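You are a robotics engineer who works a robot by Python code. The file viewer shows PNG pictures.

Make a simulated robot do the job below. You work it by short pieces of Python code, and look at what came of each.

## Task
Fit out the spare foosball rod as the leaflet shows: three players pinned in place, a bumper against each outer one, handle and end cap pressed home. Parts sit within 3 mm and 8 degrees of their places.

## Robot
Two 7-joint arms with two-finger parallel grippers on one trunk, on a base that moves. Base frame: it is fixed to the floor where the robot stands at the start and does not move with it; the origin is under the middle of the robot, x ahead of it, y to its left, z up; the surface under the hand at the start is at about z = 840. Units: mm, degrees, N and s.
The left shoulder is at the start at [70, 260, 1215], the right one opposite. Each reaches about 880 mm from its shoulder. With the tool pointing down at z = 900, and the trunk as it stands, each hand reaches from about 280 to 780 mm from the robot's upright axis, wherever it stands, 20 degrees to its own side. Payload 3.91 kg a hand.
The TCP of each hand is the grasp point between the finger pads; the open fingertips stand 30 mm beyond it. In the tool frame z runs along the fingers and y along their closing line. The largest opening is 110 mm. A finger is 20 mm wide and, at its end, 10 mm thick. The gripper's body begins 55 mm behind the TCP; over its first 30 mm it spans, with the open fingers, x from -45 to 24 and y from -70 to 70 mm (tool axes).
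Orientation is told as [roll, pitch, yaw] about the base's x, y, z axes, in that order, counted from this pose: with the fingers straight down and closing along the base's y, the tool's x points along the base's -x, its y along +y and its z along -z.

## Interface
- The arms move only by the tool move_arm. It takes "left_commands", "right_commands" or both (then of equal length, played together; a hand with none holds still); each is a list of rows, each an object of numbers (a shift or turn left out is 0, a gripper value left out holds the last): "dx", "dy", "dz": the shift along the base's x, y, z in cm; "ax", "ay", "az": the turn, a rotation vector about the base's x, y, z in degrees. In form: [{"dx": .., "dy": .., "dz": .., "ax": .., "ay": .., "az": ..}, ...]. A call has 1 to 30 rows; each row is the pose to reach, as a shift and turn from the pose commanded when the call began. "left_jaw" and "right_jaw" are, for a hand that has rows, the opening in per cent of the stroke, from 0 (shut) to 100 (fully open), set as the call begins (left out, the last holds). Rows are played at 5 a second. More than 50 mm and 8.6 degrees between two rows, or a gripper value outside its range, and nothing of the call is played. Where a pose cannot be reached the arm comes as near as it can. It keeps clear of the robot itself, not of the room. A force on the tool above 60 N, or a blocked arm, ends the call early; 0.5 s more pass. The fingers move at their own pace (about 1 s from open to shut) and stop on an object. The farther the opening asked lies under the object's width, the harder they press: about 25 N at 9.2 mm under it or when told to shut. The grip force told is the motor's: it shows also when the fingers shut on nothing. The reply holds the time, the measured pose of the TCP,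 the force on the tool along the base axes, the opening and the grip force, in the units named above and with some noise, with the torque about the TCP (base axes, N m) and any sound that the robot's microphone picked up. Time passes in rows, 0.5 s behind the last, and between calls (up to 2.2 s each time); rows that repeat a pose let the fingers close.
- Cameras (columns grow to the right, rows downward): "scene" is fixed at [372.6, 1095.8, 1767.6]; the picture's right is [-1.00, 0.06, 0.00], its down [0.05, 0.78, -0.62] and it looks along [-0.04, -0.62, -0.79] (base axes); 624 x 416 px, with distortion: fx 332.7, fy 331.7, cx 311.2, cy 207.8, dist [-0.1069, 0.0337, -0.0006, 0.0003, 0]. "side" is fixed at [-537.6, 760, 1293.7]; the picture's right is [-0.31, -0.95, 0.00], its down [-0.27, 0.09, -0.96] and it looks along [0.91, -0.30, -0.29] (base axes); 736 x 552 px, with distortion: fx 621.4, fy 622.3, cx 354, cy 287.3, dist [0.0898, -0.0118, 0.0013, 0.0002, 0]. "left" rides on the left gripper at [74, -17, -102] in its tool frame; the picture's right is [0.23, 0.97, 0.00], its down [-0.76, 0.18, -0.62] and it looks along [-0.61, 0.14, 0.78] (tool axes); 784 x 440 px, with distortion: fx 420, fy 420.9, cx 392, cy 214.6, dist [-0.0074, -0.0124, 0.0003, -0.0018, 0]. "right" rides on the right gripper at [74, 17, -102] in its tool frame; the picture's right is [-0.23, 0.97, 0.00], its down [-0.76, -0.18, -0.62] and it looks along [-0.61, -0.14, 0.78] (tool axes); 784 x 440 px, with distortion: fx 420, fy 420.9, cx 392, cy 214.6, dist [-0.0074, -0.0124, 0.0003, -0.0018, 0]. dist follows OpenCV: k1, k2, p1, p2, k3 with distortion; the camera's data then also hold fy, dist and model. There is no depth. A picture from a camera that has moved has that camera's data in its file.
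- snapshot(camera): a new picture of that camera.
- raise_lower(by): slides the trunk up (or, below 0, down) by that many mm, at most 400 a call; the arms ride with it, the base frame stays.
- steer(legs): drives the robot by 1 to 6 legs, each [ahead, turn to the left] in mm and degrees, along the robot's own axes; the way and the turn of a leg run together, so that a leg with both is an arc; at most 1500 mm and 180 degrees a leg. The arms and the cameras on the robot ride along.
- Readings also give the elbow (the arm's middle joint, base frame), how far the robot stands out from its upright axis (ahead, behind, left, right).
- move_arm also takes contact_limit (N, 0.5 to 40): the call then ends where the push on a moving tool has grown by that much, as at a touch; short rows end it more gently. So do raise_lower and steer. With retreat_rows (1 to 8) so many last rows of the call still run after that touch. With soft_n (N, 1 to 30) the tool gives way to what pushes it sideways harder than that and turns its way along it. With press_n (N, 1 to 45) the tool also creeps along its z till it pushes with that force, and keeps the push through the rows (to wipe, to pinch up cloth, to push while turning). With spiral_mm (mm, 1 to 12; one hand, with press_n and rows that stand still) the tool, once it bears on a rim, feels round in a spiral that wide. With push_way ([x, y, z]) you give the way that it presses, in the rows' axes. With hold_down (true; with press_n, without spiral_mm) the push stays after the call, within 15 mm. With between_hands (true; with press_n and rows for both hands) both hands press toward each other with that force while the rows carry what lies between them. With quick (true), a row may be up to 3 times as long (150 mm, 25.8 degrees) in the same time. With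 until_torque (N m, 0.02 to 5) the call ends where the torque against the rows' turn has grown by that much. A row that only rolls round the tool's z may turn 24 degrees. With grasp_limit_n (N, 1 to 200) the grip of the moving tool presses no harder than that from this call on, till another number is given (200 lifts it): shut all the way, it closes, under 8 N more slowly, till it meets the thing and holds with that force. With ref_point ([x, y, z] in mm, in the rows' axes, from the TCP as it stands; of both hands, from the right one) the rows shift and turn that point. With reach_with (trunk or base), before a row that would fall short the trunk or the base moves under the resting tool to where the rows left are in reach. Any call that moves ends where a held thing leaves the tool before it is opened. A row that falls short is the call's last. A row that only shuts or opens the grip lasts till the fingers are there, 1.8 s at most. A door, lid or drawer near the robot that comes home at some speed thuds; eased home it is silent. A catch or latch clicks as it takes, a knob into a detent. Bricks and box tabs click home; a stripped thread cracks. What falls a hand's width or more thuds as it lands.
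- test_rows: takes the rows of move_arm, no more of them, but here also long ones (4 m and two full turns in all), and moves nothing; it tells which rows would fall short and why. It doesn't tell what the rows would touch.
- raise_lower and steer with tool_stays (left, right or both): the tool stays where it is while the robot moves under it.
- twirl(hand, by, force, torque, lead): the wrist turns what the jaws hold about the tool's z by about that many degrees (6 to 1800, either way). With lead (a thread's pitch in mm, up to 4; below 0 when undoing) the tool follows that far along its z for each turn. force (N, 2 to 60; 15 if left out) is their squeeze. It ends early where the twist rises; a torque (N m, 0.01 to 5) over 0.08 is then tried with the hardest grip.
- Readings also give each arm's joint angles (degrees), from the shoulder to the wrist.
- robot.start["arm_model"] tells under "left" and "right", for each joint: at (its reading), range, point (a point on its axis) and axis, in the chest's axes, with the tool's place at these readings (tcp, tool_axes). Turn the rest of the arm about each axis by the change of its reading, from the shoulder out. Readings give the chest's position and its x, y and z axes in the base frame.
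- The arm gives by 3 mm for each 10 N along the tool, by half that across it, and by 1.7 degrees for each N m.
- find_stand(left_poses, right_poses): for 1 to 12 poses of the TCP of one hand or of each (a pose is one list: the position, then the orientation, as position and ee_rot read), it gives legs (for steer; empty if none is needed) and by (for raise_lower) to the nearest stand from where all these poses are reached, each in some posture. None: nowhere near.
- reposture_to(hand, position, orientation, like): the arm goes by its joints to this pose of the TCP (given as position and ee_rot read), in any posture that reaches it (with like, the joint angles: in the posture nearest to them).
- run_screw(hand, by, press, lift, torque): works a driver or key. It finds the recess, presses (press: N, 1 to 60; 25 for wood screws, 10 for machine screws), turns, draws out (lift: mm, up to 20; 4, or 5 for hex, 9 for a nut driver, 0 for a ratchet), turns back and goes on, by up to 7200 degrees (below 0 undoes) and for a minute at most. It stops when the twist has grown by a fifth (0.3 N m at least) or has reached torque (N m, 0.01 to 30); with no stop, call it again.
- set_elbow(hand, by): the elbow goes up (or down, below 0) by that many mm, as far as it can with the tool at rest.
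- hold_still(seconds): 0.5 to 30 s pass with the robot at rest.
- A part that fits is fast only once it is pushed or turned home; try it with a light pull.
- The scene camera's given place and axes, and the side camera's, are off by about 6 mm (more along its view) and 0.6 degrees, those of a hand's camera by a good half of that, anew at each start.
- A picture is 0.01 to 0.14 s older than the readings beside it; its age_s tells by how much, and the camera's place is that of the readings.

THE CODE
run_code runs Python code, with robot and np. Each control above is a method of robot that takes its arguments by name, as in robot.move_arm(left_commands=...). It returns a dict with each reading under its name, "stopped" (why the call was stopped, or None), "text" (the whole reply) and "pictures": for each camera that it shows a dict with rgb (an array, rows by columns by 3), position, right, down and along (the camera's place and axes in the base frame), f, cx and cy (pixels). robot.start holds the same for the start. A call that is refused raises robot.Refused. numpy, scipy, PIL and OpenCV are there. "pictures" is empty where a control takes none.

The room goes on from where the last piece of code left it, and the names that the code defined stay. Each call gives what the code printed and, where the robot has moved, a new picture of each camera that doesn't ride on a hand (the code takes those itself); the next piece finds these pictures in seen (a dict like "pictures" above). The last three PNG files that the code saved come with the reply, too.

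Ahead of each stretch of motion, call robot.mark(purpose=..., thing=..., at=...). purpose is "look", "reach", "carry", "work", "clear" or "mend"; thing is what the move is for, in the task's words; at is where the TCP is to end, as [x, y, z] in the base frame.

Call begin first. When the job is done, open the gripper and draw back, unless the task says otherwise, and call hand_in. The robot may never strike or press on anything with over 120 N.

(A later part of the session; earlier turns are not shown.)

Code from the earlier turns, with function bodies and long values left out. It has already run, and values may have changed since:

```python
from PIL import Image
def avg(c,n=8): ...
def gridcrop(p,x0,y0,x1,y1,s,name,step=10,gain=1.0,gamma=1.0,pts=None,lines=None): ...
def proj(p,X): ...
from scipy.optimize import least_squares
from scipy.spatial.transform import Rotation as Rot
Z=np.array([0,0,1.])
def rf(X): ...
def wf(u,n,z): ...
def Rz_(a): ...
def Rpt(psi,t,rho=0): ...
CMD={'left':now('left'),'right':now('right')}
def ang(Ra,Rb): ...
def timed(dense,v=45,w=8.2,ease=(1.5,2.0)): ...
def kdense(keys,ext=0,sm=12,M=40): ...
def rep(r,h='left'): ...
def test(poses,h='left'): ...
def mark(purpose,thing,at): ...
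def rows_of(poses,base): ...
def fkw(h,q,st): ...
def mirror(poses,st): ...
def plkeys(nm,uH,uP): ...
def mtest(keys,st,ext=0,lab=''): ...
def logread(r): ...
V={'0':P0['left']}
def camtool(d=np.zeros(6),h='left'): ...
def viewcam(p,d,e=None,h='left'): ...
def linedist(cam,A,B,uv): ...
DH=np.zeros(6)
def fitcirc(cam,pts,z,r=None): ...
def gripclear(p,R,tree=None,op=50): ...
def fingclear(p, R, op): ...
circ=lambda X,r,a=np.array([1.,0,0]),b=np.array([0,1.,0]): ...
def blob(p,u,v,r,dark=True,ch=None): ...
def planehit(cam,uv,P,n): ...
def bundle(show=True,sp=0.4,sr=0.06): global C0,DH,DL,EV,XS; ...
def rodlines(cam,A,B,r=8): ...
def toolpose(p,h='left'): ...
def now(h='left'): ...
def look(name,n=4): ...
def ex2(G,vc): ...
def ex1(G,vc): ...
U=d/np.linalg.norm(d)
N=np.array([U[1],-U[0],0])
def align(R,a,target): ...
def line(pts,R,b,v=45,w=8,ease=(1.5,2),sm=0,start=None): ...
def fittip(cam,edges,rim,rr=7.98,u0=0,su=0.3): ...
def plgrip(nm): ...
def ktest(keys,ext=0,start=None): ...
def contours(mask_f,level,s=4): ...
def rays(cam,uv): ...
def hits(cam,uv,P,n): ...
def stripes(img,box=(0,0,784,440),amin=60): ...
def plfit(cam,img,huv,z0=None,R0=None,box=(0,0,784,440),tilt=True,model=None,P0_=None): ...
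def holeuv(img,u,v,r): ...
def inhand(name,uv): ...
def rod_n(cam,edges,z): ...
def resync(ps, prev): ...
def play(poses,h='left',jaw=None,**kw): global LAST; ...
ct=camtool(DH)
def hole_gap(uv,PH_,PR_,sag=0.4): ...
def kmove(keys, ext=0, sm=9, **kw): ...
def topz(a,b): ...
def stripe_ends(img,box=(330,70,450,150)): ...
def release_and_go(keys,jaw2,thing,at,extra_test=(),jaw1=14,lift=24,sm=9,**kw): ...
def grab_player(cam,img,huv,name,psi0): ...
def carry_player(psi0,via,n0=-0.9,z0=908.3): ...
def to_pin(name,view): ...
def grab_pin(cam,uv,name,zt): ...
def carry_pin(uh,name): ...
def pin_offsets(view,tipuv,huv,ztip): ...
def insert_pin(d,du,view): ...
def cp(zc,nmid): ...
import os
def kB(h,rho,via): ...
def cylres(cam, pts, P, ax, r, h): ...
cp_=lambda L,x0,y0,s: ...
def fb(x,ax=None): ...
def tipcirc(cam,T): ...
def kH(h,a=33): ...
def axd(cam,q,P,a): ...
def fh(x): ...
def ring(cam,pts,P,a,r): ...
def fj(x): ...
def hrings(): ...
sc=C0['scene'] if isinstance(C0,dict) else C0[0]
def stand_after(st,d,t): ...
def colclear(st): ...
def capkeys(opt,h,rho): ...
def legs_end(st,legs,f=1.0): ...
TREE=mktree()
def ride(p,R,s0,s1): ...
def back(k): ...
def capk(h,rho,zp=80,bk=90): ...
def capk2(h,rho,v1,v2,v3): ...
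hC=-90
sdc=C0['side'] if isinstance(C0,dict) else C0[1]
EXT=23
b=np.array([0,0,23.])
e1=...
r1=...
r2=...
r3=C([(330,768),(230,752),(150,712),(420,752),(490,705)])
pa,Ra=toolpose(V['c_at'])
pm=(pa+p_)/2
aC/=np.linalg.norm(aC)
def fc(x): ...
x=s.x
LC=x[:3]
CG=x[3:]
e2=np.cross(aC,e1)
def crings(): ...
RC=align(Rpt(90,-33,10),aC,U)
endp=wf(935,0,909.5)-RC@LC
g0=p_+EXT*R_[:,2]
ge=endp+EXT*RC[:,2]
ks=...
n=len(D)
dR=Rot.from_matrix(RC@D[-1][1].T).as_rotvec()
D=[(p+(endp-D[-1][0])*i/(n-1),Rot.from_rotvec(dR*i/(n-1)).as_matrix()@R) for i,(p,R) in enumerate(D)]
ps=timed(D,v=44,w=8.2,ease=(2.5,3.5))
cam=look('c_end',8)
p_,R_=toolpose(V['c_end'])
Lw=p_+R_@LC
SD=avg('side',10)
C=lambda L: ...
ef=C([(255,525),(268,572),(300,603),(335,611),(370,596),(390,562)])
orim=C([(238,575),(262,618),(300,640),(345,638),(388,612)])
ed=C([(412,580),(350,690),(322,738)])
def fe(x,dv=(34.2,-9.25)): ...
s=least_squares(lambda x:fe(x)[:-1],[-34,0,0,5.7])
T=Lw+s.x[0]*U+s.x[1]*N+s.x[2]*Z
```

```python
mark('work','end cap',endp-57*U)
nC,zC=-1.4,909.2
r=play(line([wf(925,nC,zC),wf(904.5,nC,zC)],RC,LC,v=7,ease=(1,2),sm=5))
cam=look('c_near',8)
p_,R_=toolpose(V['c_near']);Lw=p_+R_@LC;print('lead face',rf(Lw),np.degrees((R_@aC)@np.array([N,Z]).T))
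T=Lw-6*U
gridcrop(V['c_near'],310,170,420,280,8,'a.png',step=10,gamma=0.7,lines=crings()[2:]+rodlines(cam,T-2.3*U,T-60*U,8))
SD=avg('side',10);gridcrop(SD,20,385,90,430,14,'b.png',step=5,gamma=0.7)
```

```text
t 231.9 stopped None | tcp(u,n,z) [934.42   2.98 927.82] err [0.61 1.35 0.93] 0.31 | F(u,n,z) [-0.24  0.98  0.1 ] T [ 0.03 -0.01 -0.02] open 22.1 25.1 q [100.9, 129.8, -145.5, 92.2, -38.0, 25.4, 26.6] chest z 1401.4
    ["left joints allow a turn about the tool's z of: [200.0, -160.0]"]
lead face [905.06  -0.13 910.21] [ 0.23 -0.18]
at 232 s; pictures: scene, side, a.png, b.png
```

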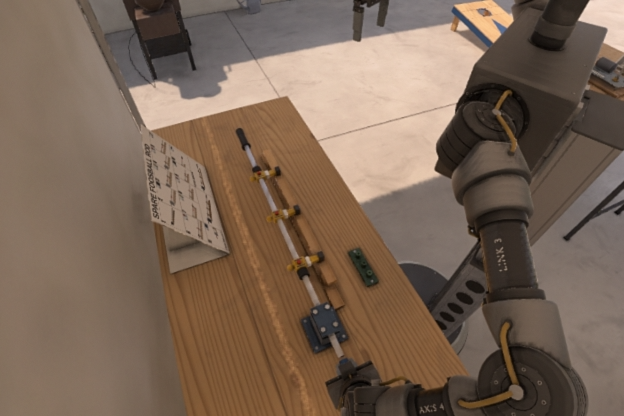

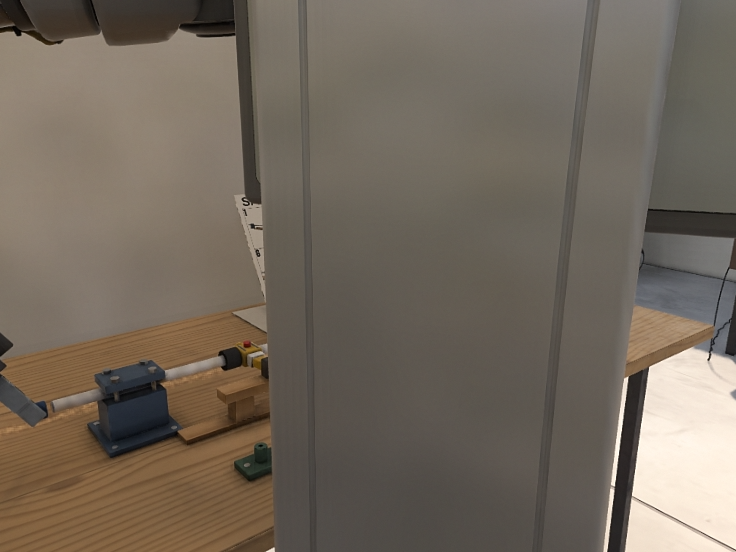

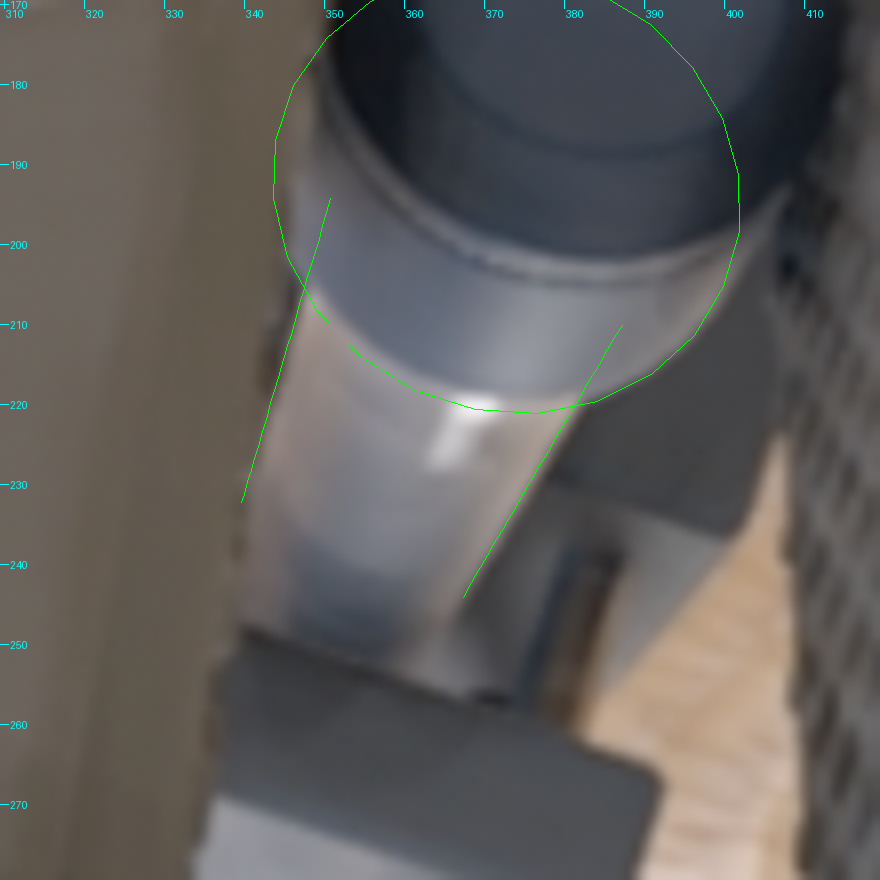

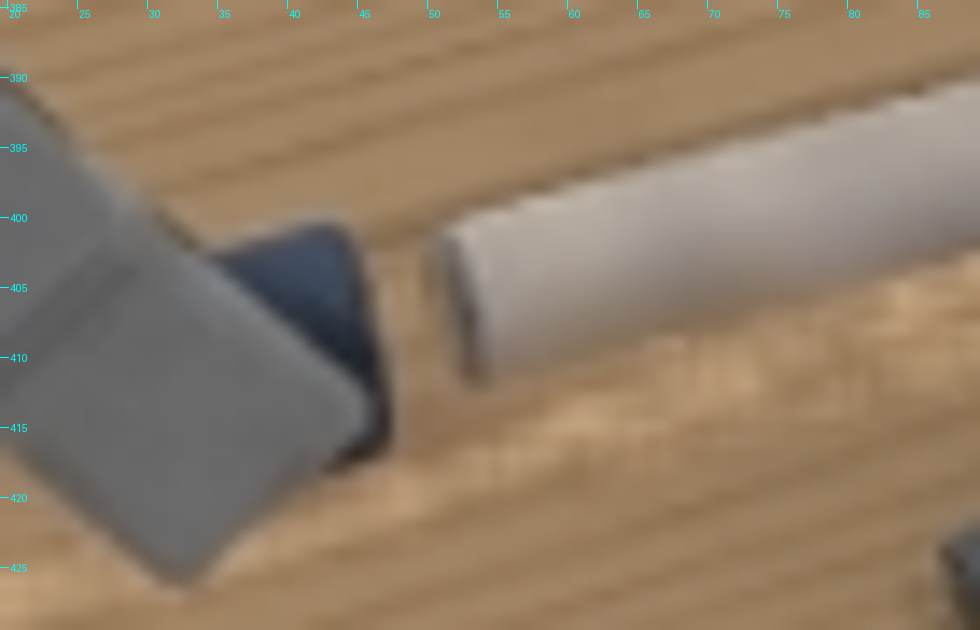

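```python
r=play(line([wf(886,nC,zC)],RC,LC,v=3,ease=(1,1)),contact_limit=9)
cam=look('c_on',6)
p_,R_=toolpose(V['c_on']);Lw=p_+R_@LC;print('lead face',rf(Lw))
gridcrop(V['c_on'],300,120,440,300,4.5,'a.png',step=10,gamma=0.7,lines=crings()+rodlines(cam,Lw,Lw-45*U,8))
SD=avg('side',6);gridcrop(SD,20,375,110,430,10,'b.png',step=5,gamma=0.7)
```

```text
t 233.9 stopped None | tcp(u,n,z) [915.41   2.98 928.15] err [0.09 1.36 1.26] 0.51 | F(u,n,z) [-0.23  0.66  1.  ] T [ 0.   -0.01  0.01] open 22.1 25.0 q [102.1, 129.6, -145.6, 94.7, -38.0, 22.8, 28.6] chest z 1401.4
    ["left joints allow a turn about the tool's z of: [200.0, -160.0]"]
lead face [886.    -0.12 910.63]
at 234 s; pictures: scene, side, a.png, b.png
```

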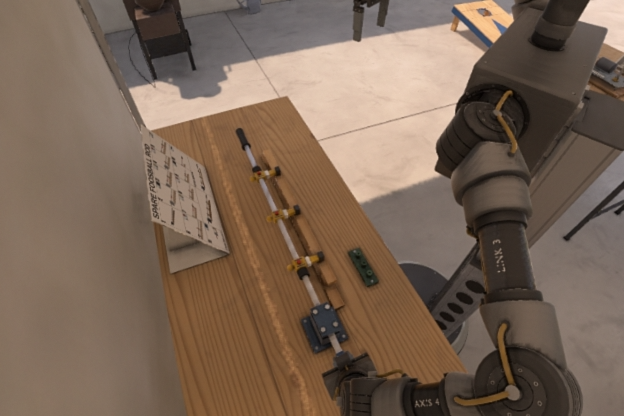

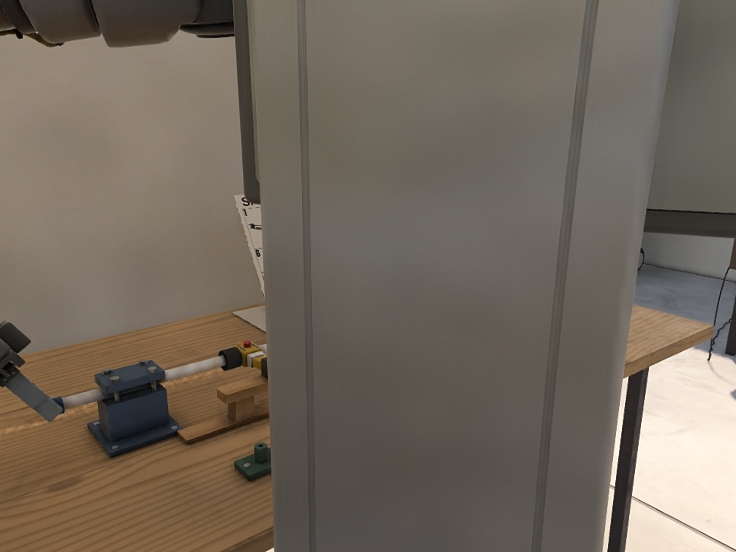

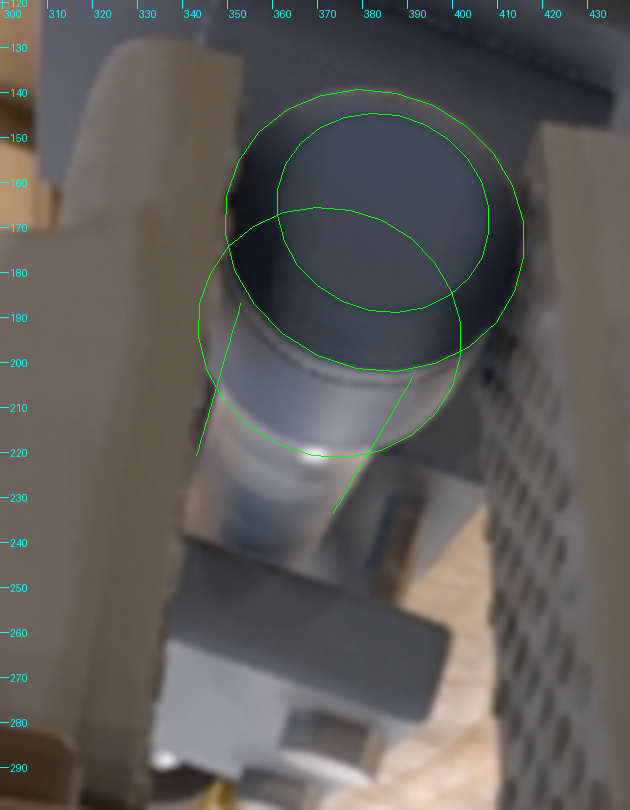

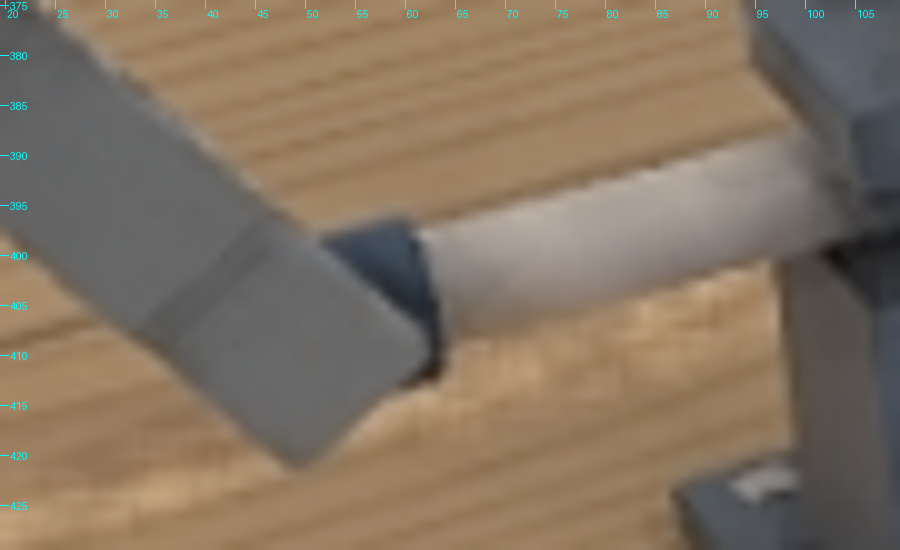

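```python
r=play(line([wf(865,nC,zC)],RC,LC,v=2.2,ease=(1,1)),contact_limit=26)
cam=look('c_press',6)
p_,R_=toolpose(V['c_press']);Lw=p_+R_@LC;print('lead face',rf(Lw),rf(CMD['left'][0]+CMD['left'][1]@LC))
gridcrop(V['c_press'],300,120,440,300,4.5,'a.png',step=10,gamma=0.7,lines=crings())
SD=avg('side',6);gridcrop(SD,20,375,110,430,10,'b.png',step=5,gamma=0.7)
```

```text
t 236.7 stopped stopped in row 11 (left hand): the force on the tool changed by as much as was asked; the commanded pose now lies on the row's line, as far along as the tool got | tcp(u,n,z) [909.09   3.46 927.61] err [-0.    1.84  0.72] 0.55 | F(u,n,z) [ 5.09 -0.01  1.5 ] T [-0.1   0.14  0.  ] open 22.1 24.7 q [102.1, 129.4, -145.3, 96.1, -38.1, 20.9, 30.4] chest z 1401.0
    ["left joints allow a turn about the tool's z of: [200.0, -160.0]", 'heard: snap', "stopped in row 11 (left hand): the force on the tool changed by as much as was asked; the commanded pose now lies on the row's line, as far along as the tool got"]
lead face [879.93   0.53 909.65] [879.78  -1.4  909.2 ]
at 237 s; pictures: scene, side, a.png, b.png
```

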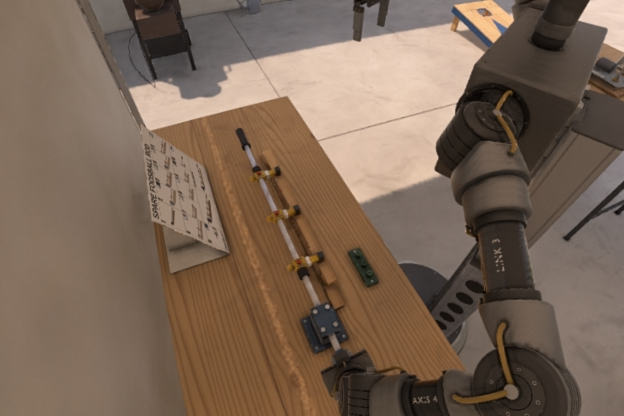

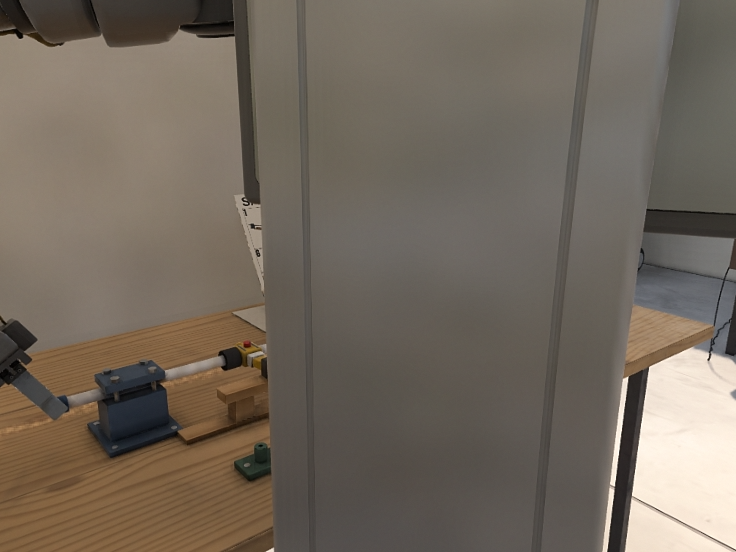

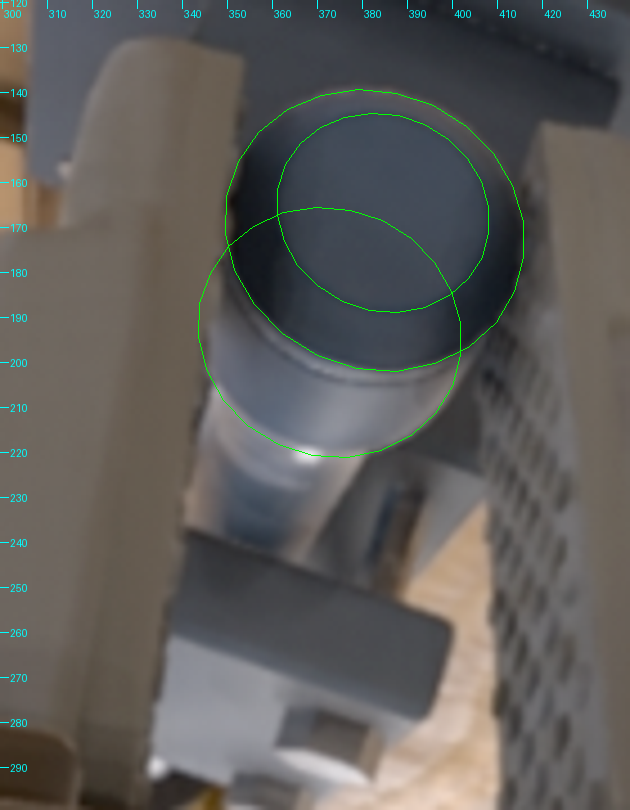

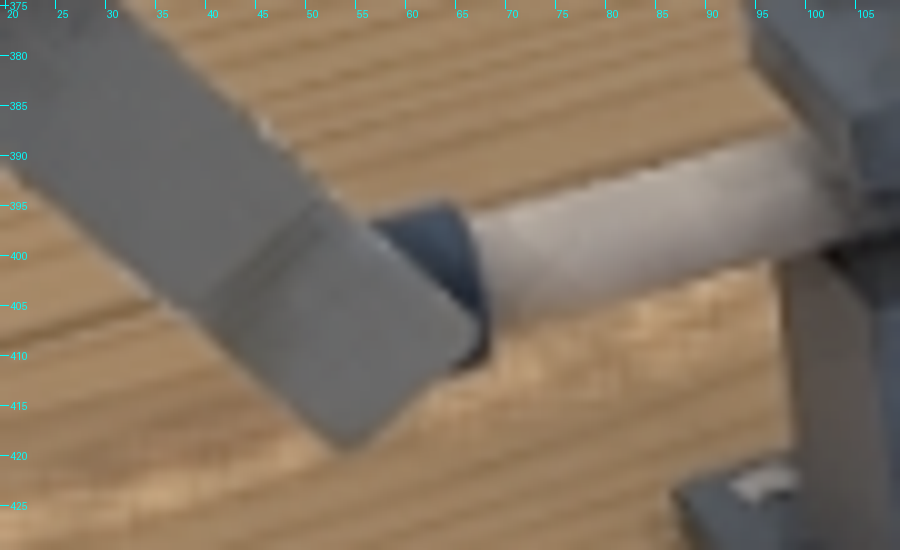

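```python
p_,R_=CMD['left'];q=p_+5.5*U
r=play([(p_+1.8*U,R_),(p_+3.7*U,R_),(q,R_),(q,R_),(q,R_)])
cam=look('c_pull',6)
p2,R2=toolpose(V['c_pull']);print(rf(p2+R2@LC),np.array(r['left_mean force'])@np.array([U,N,Z]).T)
SD=avg('side',6);gridcrop(SD,20,375,110,430,10,'b.png',step=5,gamma=0.7)
```

```text
t 237.8 stopped None | tcp(u,n,z) [909.15   3.42 927.55] err [-5.45  1.79  0.66] 0.38 | F(u,n,z) [-5.52  1.24  0.5 ] T [-0.05  0.09  0.03] open 22.1 25.0 q [102.3, 129.6, -145.6, 95.4, -37.7, 22.0, 29.6] chest z 1400.8
    ["left joints allow a turn about the tool's z of: [200.0, -160.0]"]
[879.77   0.59 909.93] [-5.04  1.25  0.35]
at 238 s; pictures: scene, side, b.png
```

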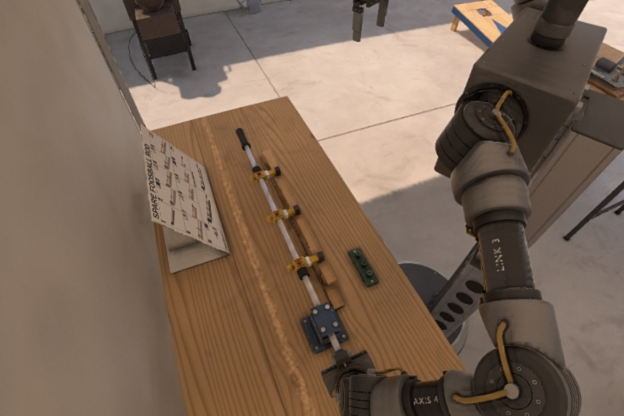

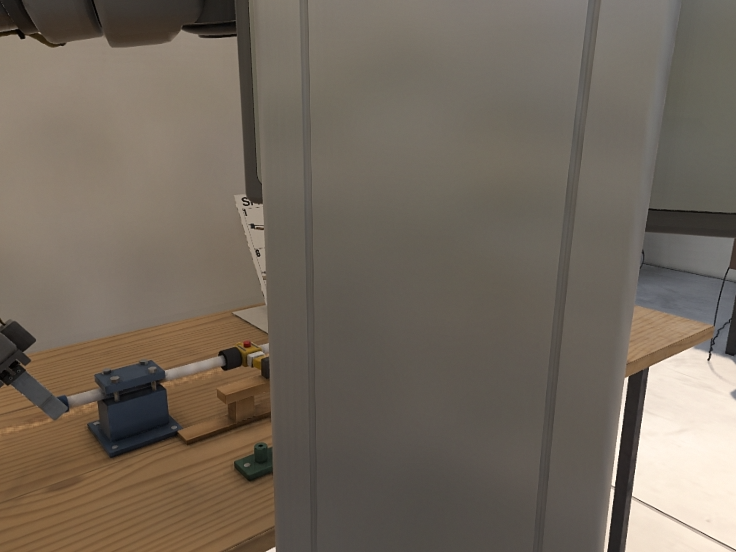

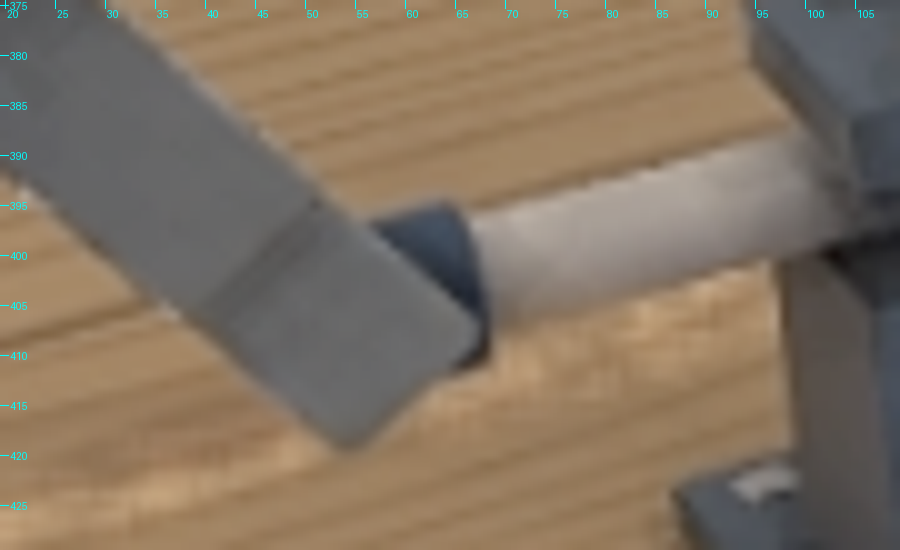

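```python
p_,R_=CMD['left']
ps=line([p_-55*R_[:,2],p_-110*R_[:,2]+45*Z],R_,np.zeros(3),v=30,sm=8,ease=(3,3))
print([min(gripclear(*q,op=60)[:5]) for q in ps])
if 'every row' in test(ps)['text']:
    mark('clear','end cap',ps[-1][0]);r=play([CMD['left']],jaw=45)
    r=play(ps,jaw=110)
    cam=look('final',8)
    SD=avg('side',10);SC=avg('scene',10)
    gridcrop(SD,30,320,280,460,4,'a.png',step=20,gamma=0.75)
    gridcrop(SC,200,110,400,380,4,'b.png',step=20,gamma=0.75)
    gridcrop(V['final'],200,0,600,340,2.4,'c.png',step=20,gamma=0.75)
```

```text
[0, 4, 25, 49, 74, 98, 118, 130, 134]
every row is in reach
t 239.2 stopped None | tcp(u,n,z) [909.15   3.75 927.25] err [-5.45  2.13  0.36] 0.34 | F(u,n,z) [0.16 0.16 0.  ] T [0.   0.   0.01] open 45.6 0.1 q [102.4, 129.5, -145.6, 95.5, -37.7, 21.8, 29.8] chest z 1401.5
    ["left joints allow a turn about the tool's z of: [200.0, -160.0]"]
t 241.3 stopped None | tcp(u,n,z) [ 971.49   17.1  1063.74] err [-2.86 -0.6   0.91] 0.21 | F(u,n,z) [0.73 0.04 0.9 ] T [-0.01  0.01  0.  ] open 109.9 0.1 q [77.1, 134.9, -118.6, 101.4, -43.7, 35.4, 31.4] chest z 1401.5
    ["left joints allow a turn about the tool's z of: [220.0, -150.0]"]
at 241 s; pictures: scene, side, a.png, b.png, c.png
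```

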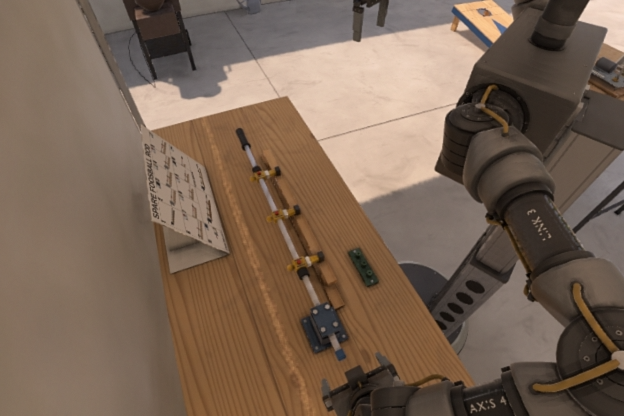

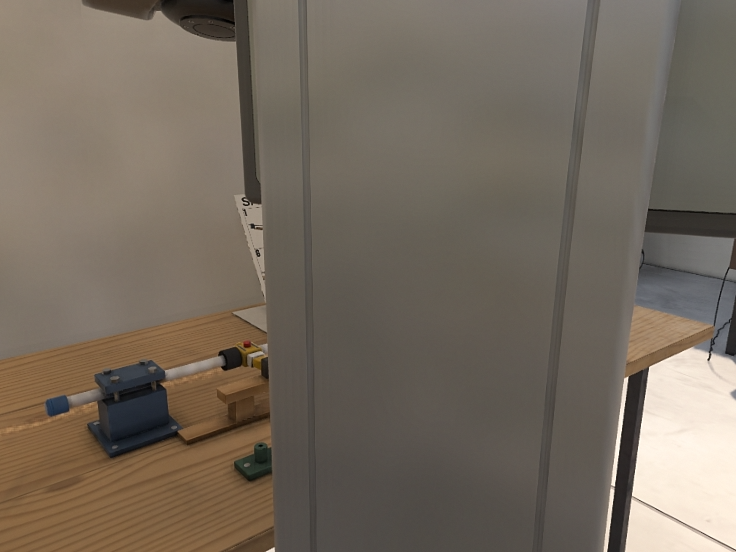

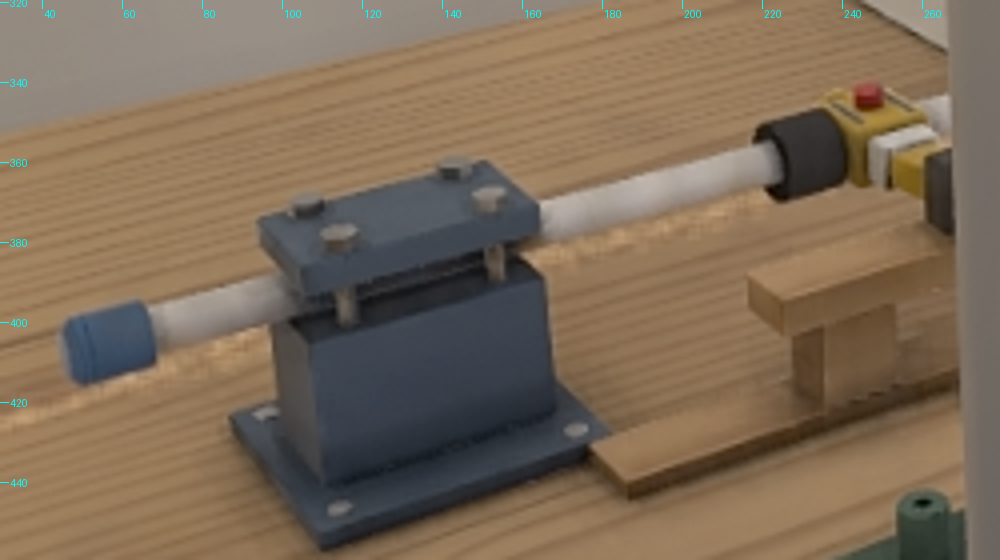

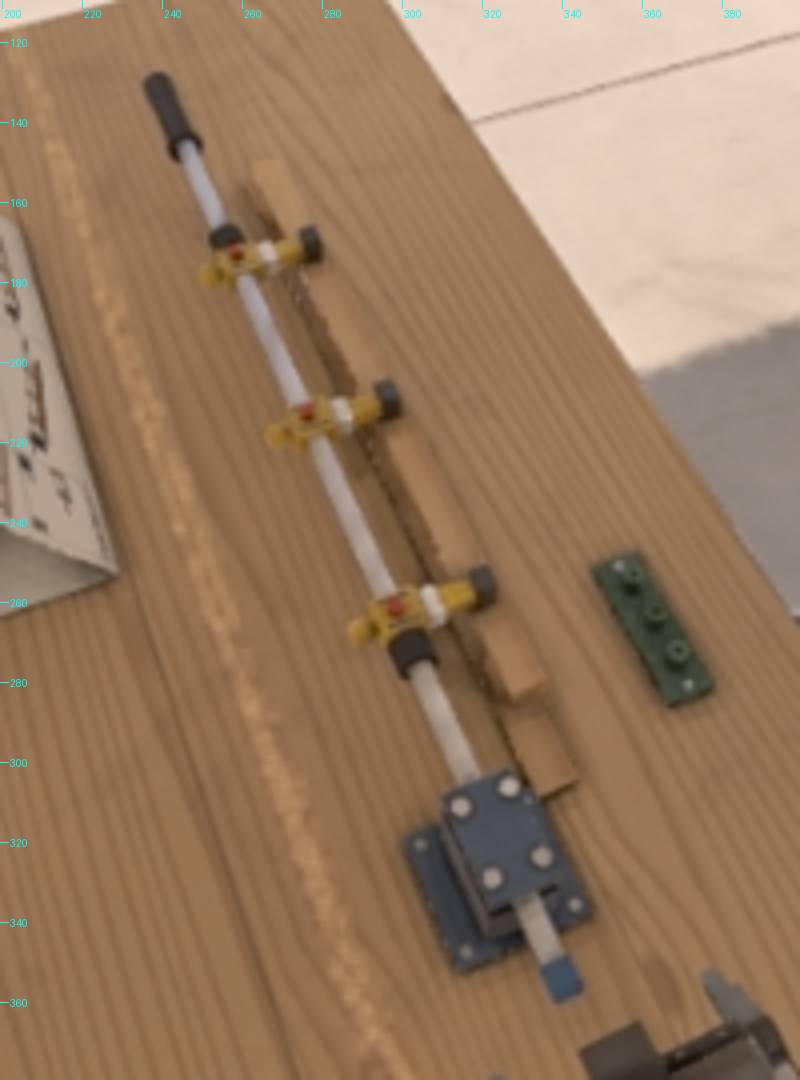

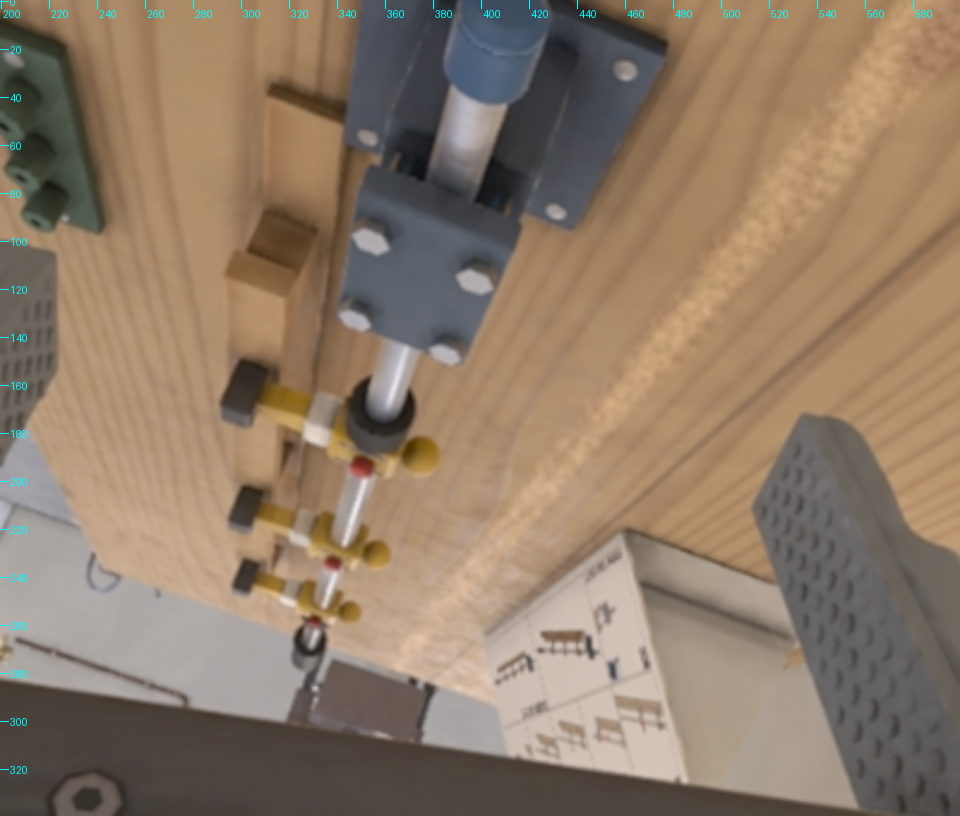

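```python
def ov(cam,u0,u1,r=15.8): return [proj(cam,circ(wf(u0,0,909),r,N,Z)),proj(cam,circ(wf(u1,0,909),r,N,Z))]
i1=gridcrop(SD,205,332,275,382,10,'t1.png',step=10,gamma=0.75,lines=ov(sdc,637.5,661.2))
i2=gridcrop(SC,240,155,280,190,14,'t2.png',step=10,gamma=0.75,lines=ov(sc,199,222.7))
o=Image.new('RGB',(i1.width+i2.width,max(i1.height,i2.height)));o.paste(i1,(0,0));o.paste(i2,(i1.width,0));o.save('a.png');os.remove('t1.png');os.remove('t2.png')
RR=avg('right',10);print(proj(RR,np.array([wf(211,0,909),wf(650,0,909),wf(30,0,909)])))
Image.fromarray(RR['rgb']).save('b.png')
gridcrop(V['h_rel'],290,235,440,305,6,'c.png',step=10,gamma=0.7,lines=ov(viewcam(V['h_rel'],DH),201.6,225.3))
```

```text
[[ 599.13   95.09]
 [ 802.35 -275.38]
 [ 540.86  190.65]]
at 241 s; pictures: a.png, b.png, c.png
```

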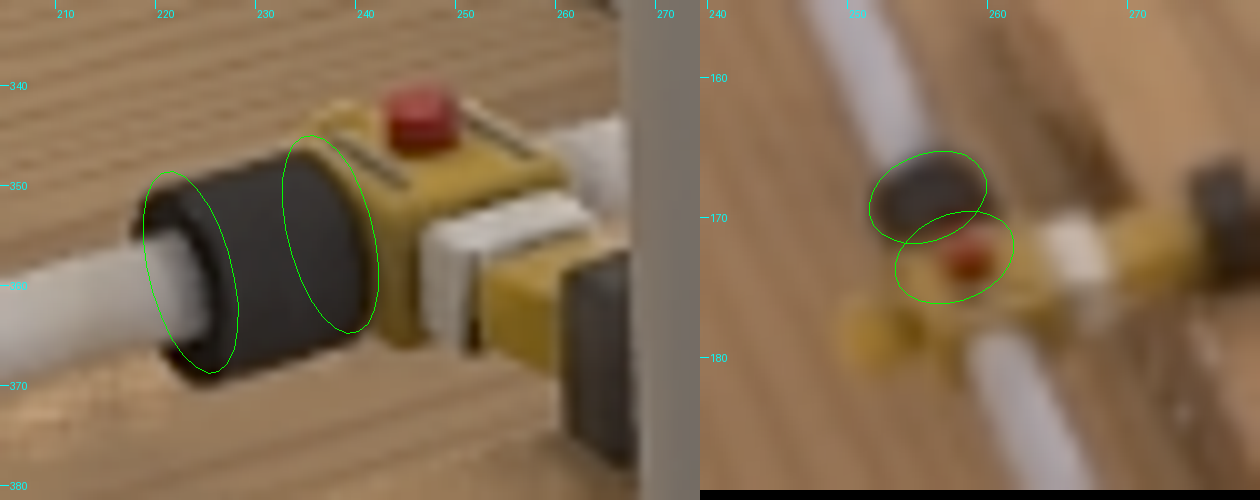

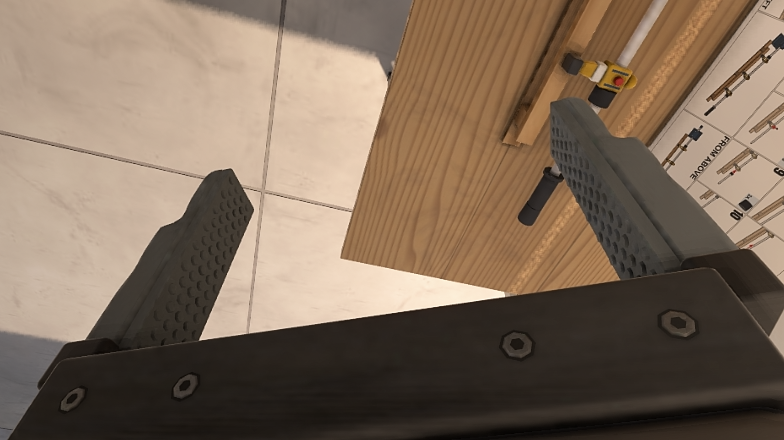

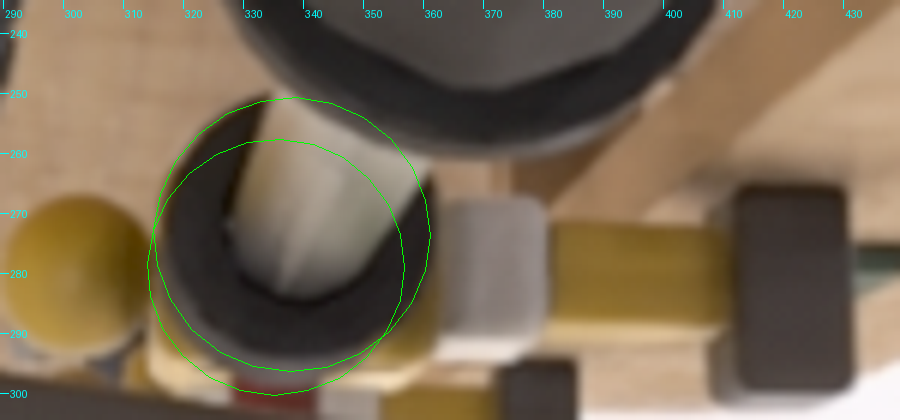

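```python
gridcrop(RR,555,45,650,125,10,'b.png',step=10,gamma=0.7)
pinc=[proj(sdc,circ(wf(620,0,z),5.5)) for z in (922,928.3)]
gridcrop(SD,210,335,270,375,15,'a.png',step=5,gamma=0.7,lines=ov(sdc,637.5,661.2)+pinc)
print(np.linalg.norm(proj(sdc,np.array([wf(640,0,909)]))-proj(sdc,np.array([wf(641,0,909)]))))
gridcrop(V['p1press'],300,60,400,180,7,'c.png',step=10,gamma=0.6)
```

```text
0.605014966476297
at 241 s; pictures: b.png, a.png, c.png
```

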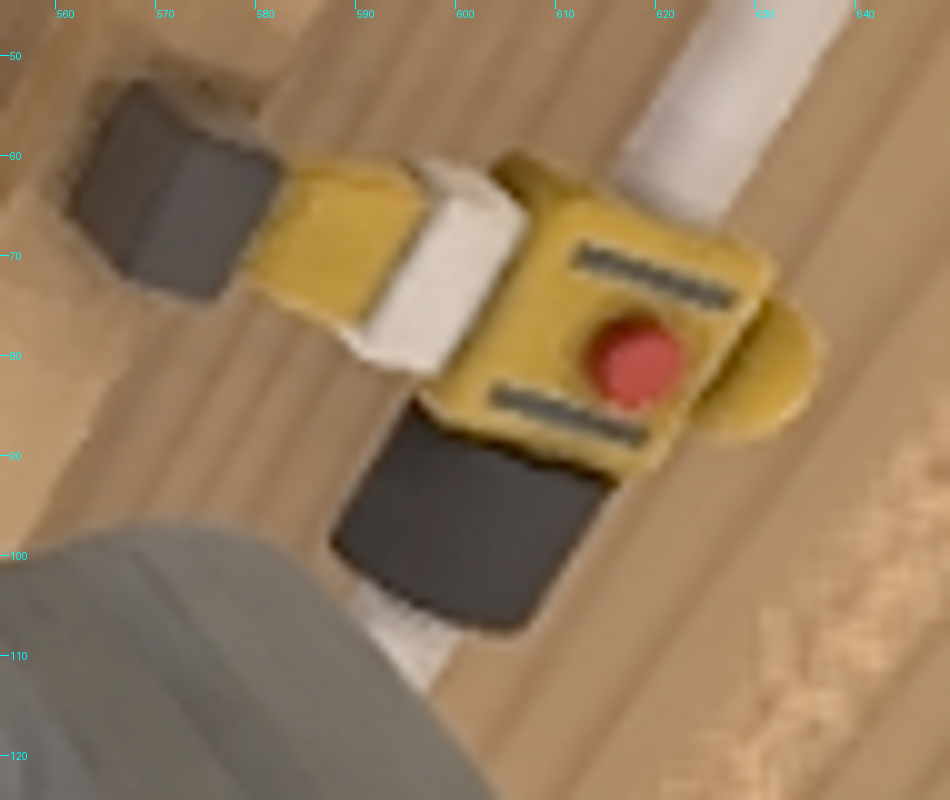

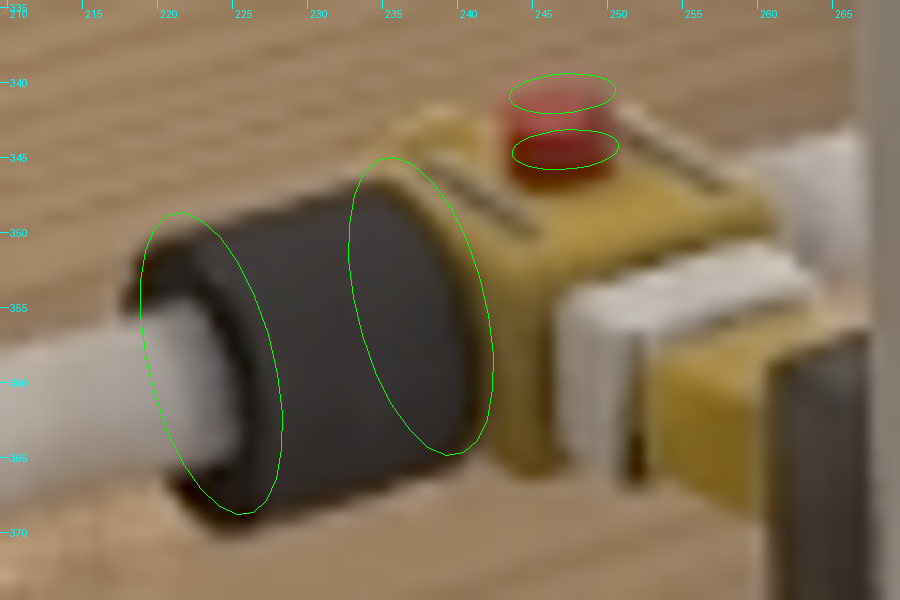

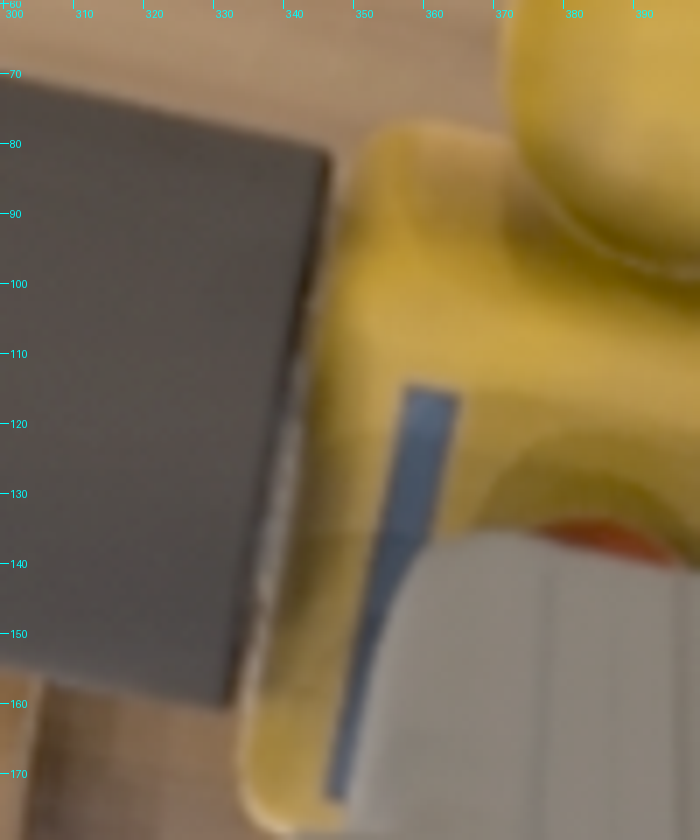

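Request:
hand_in()

```text
Handed in.
```

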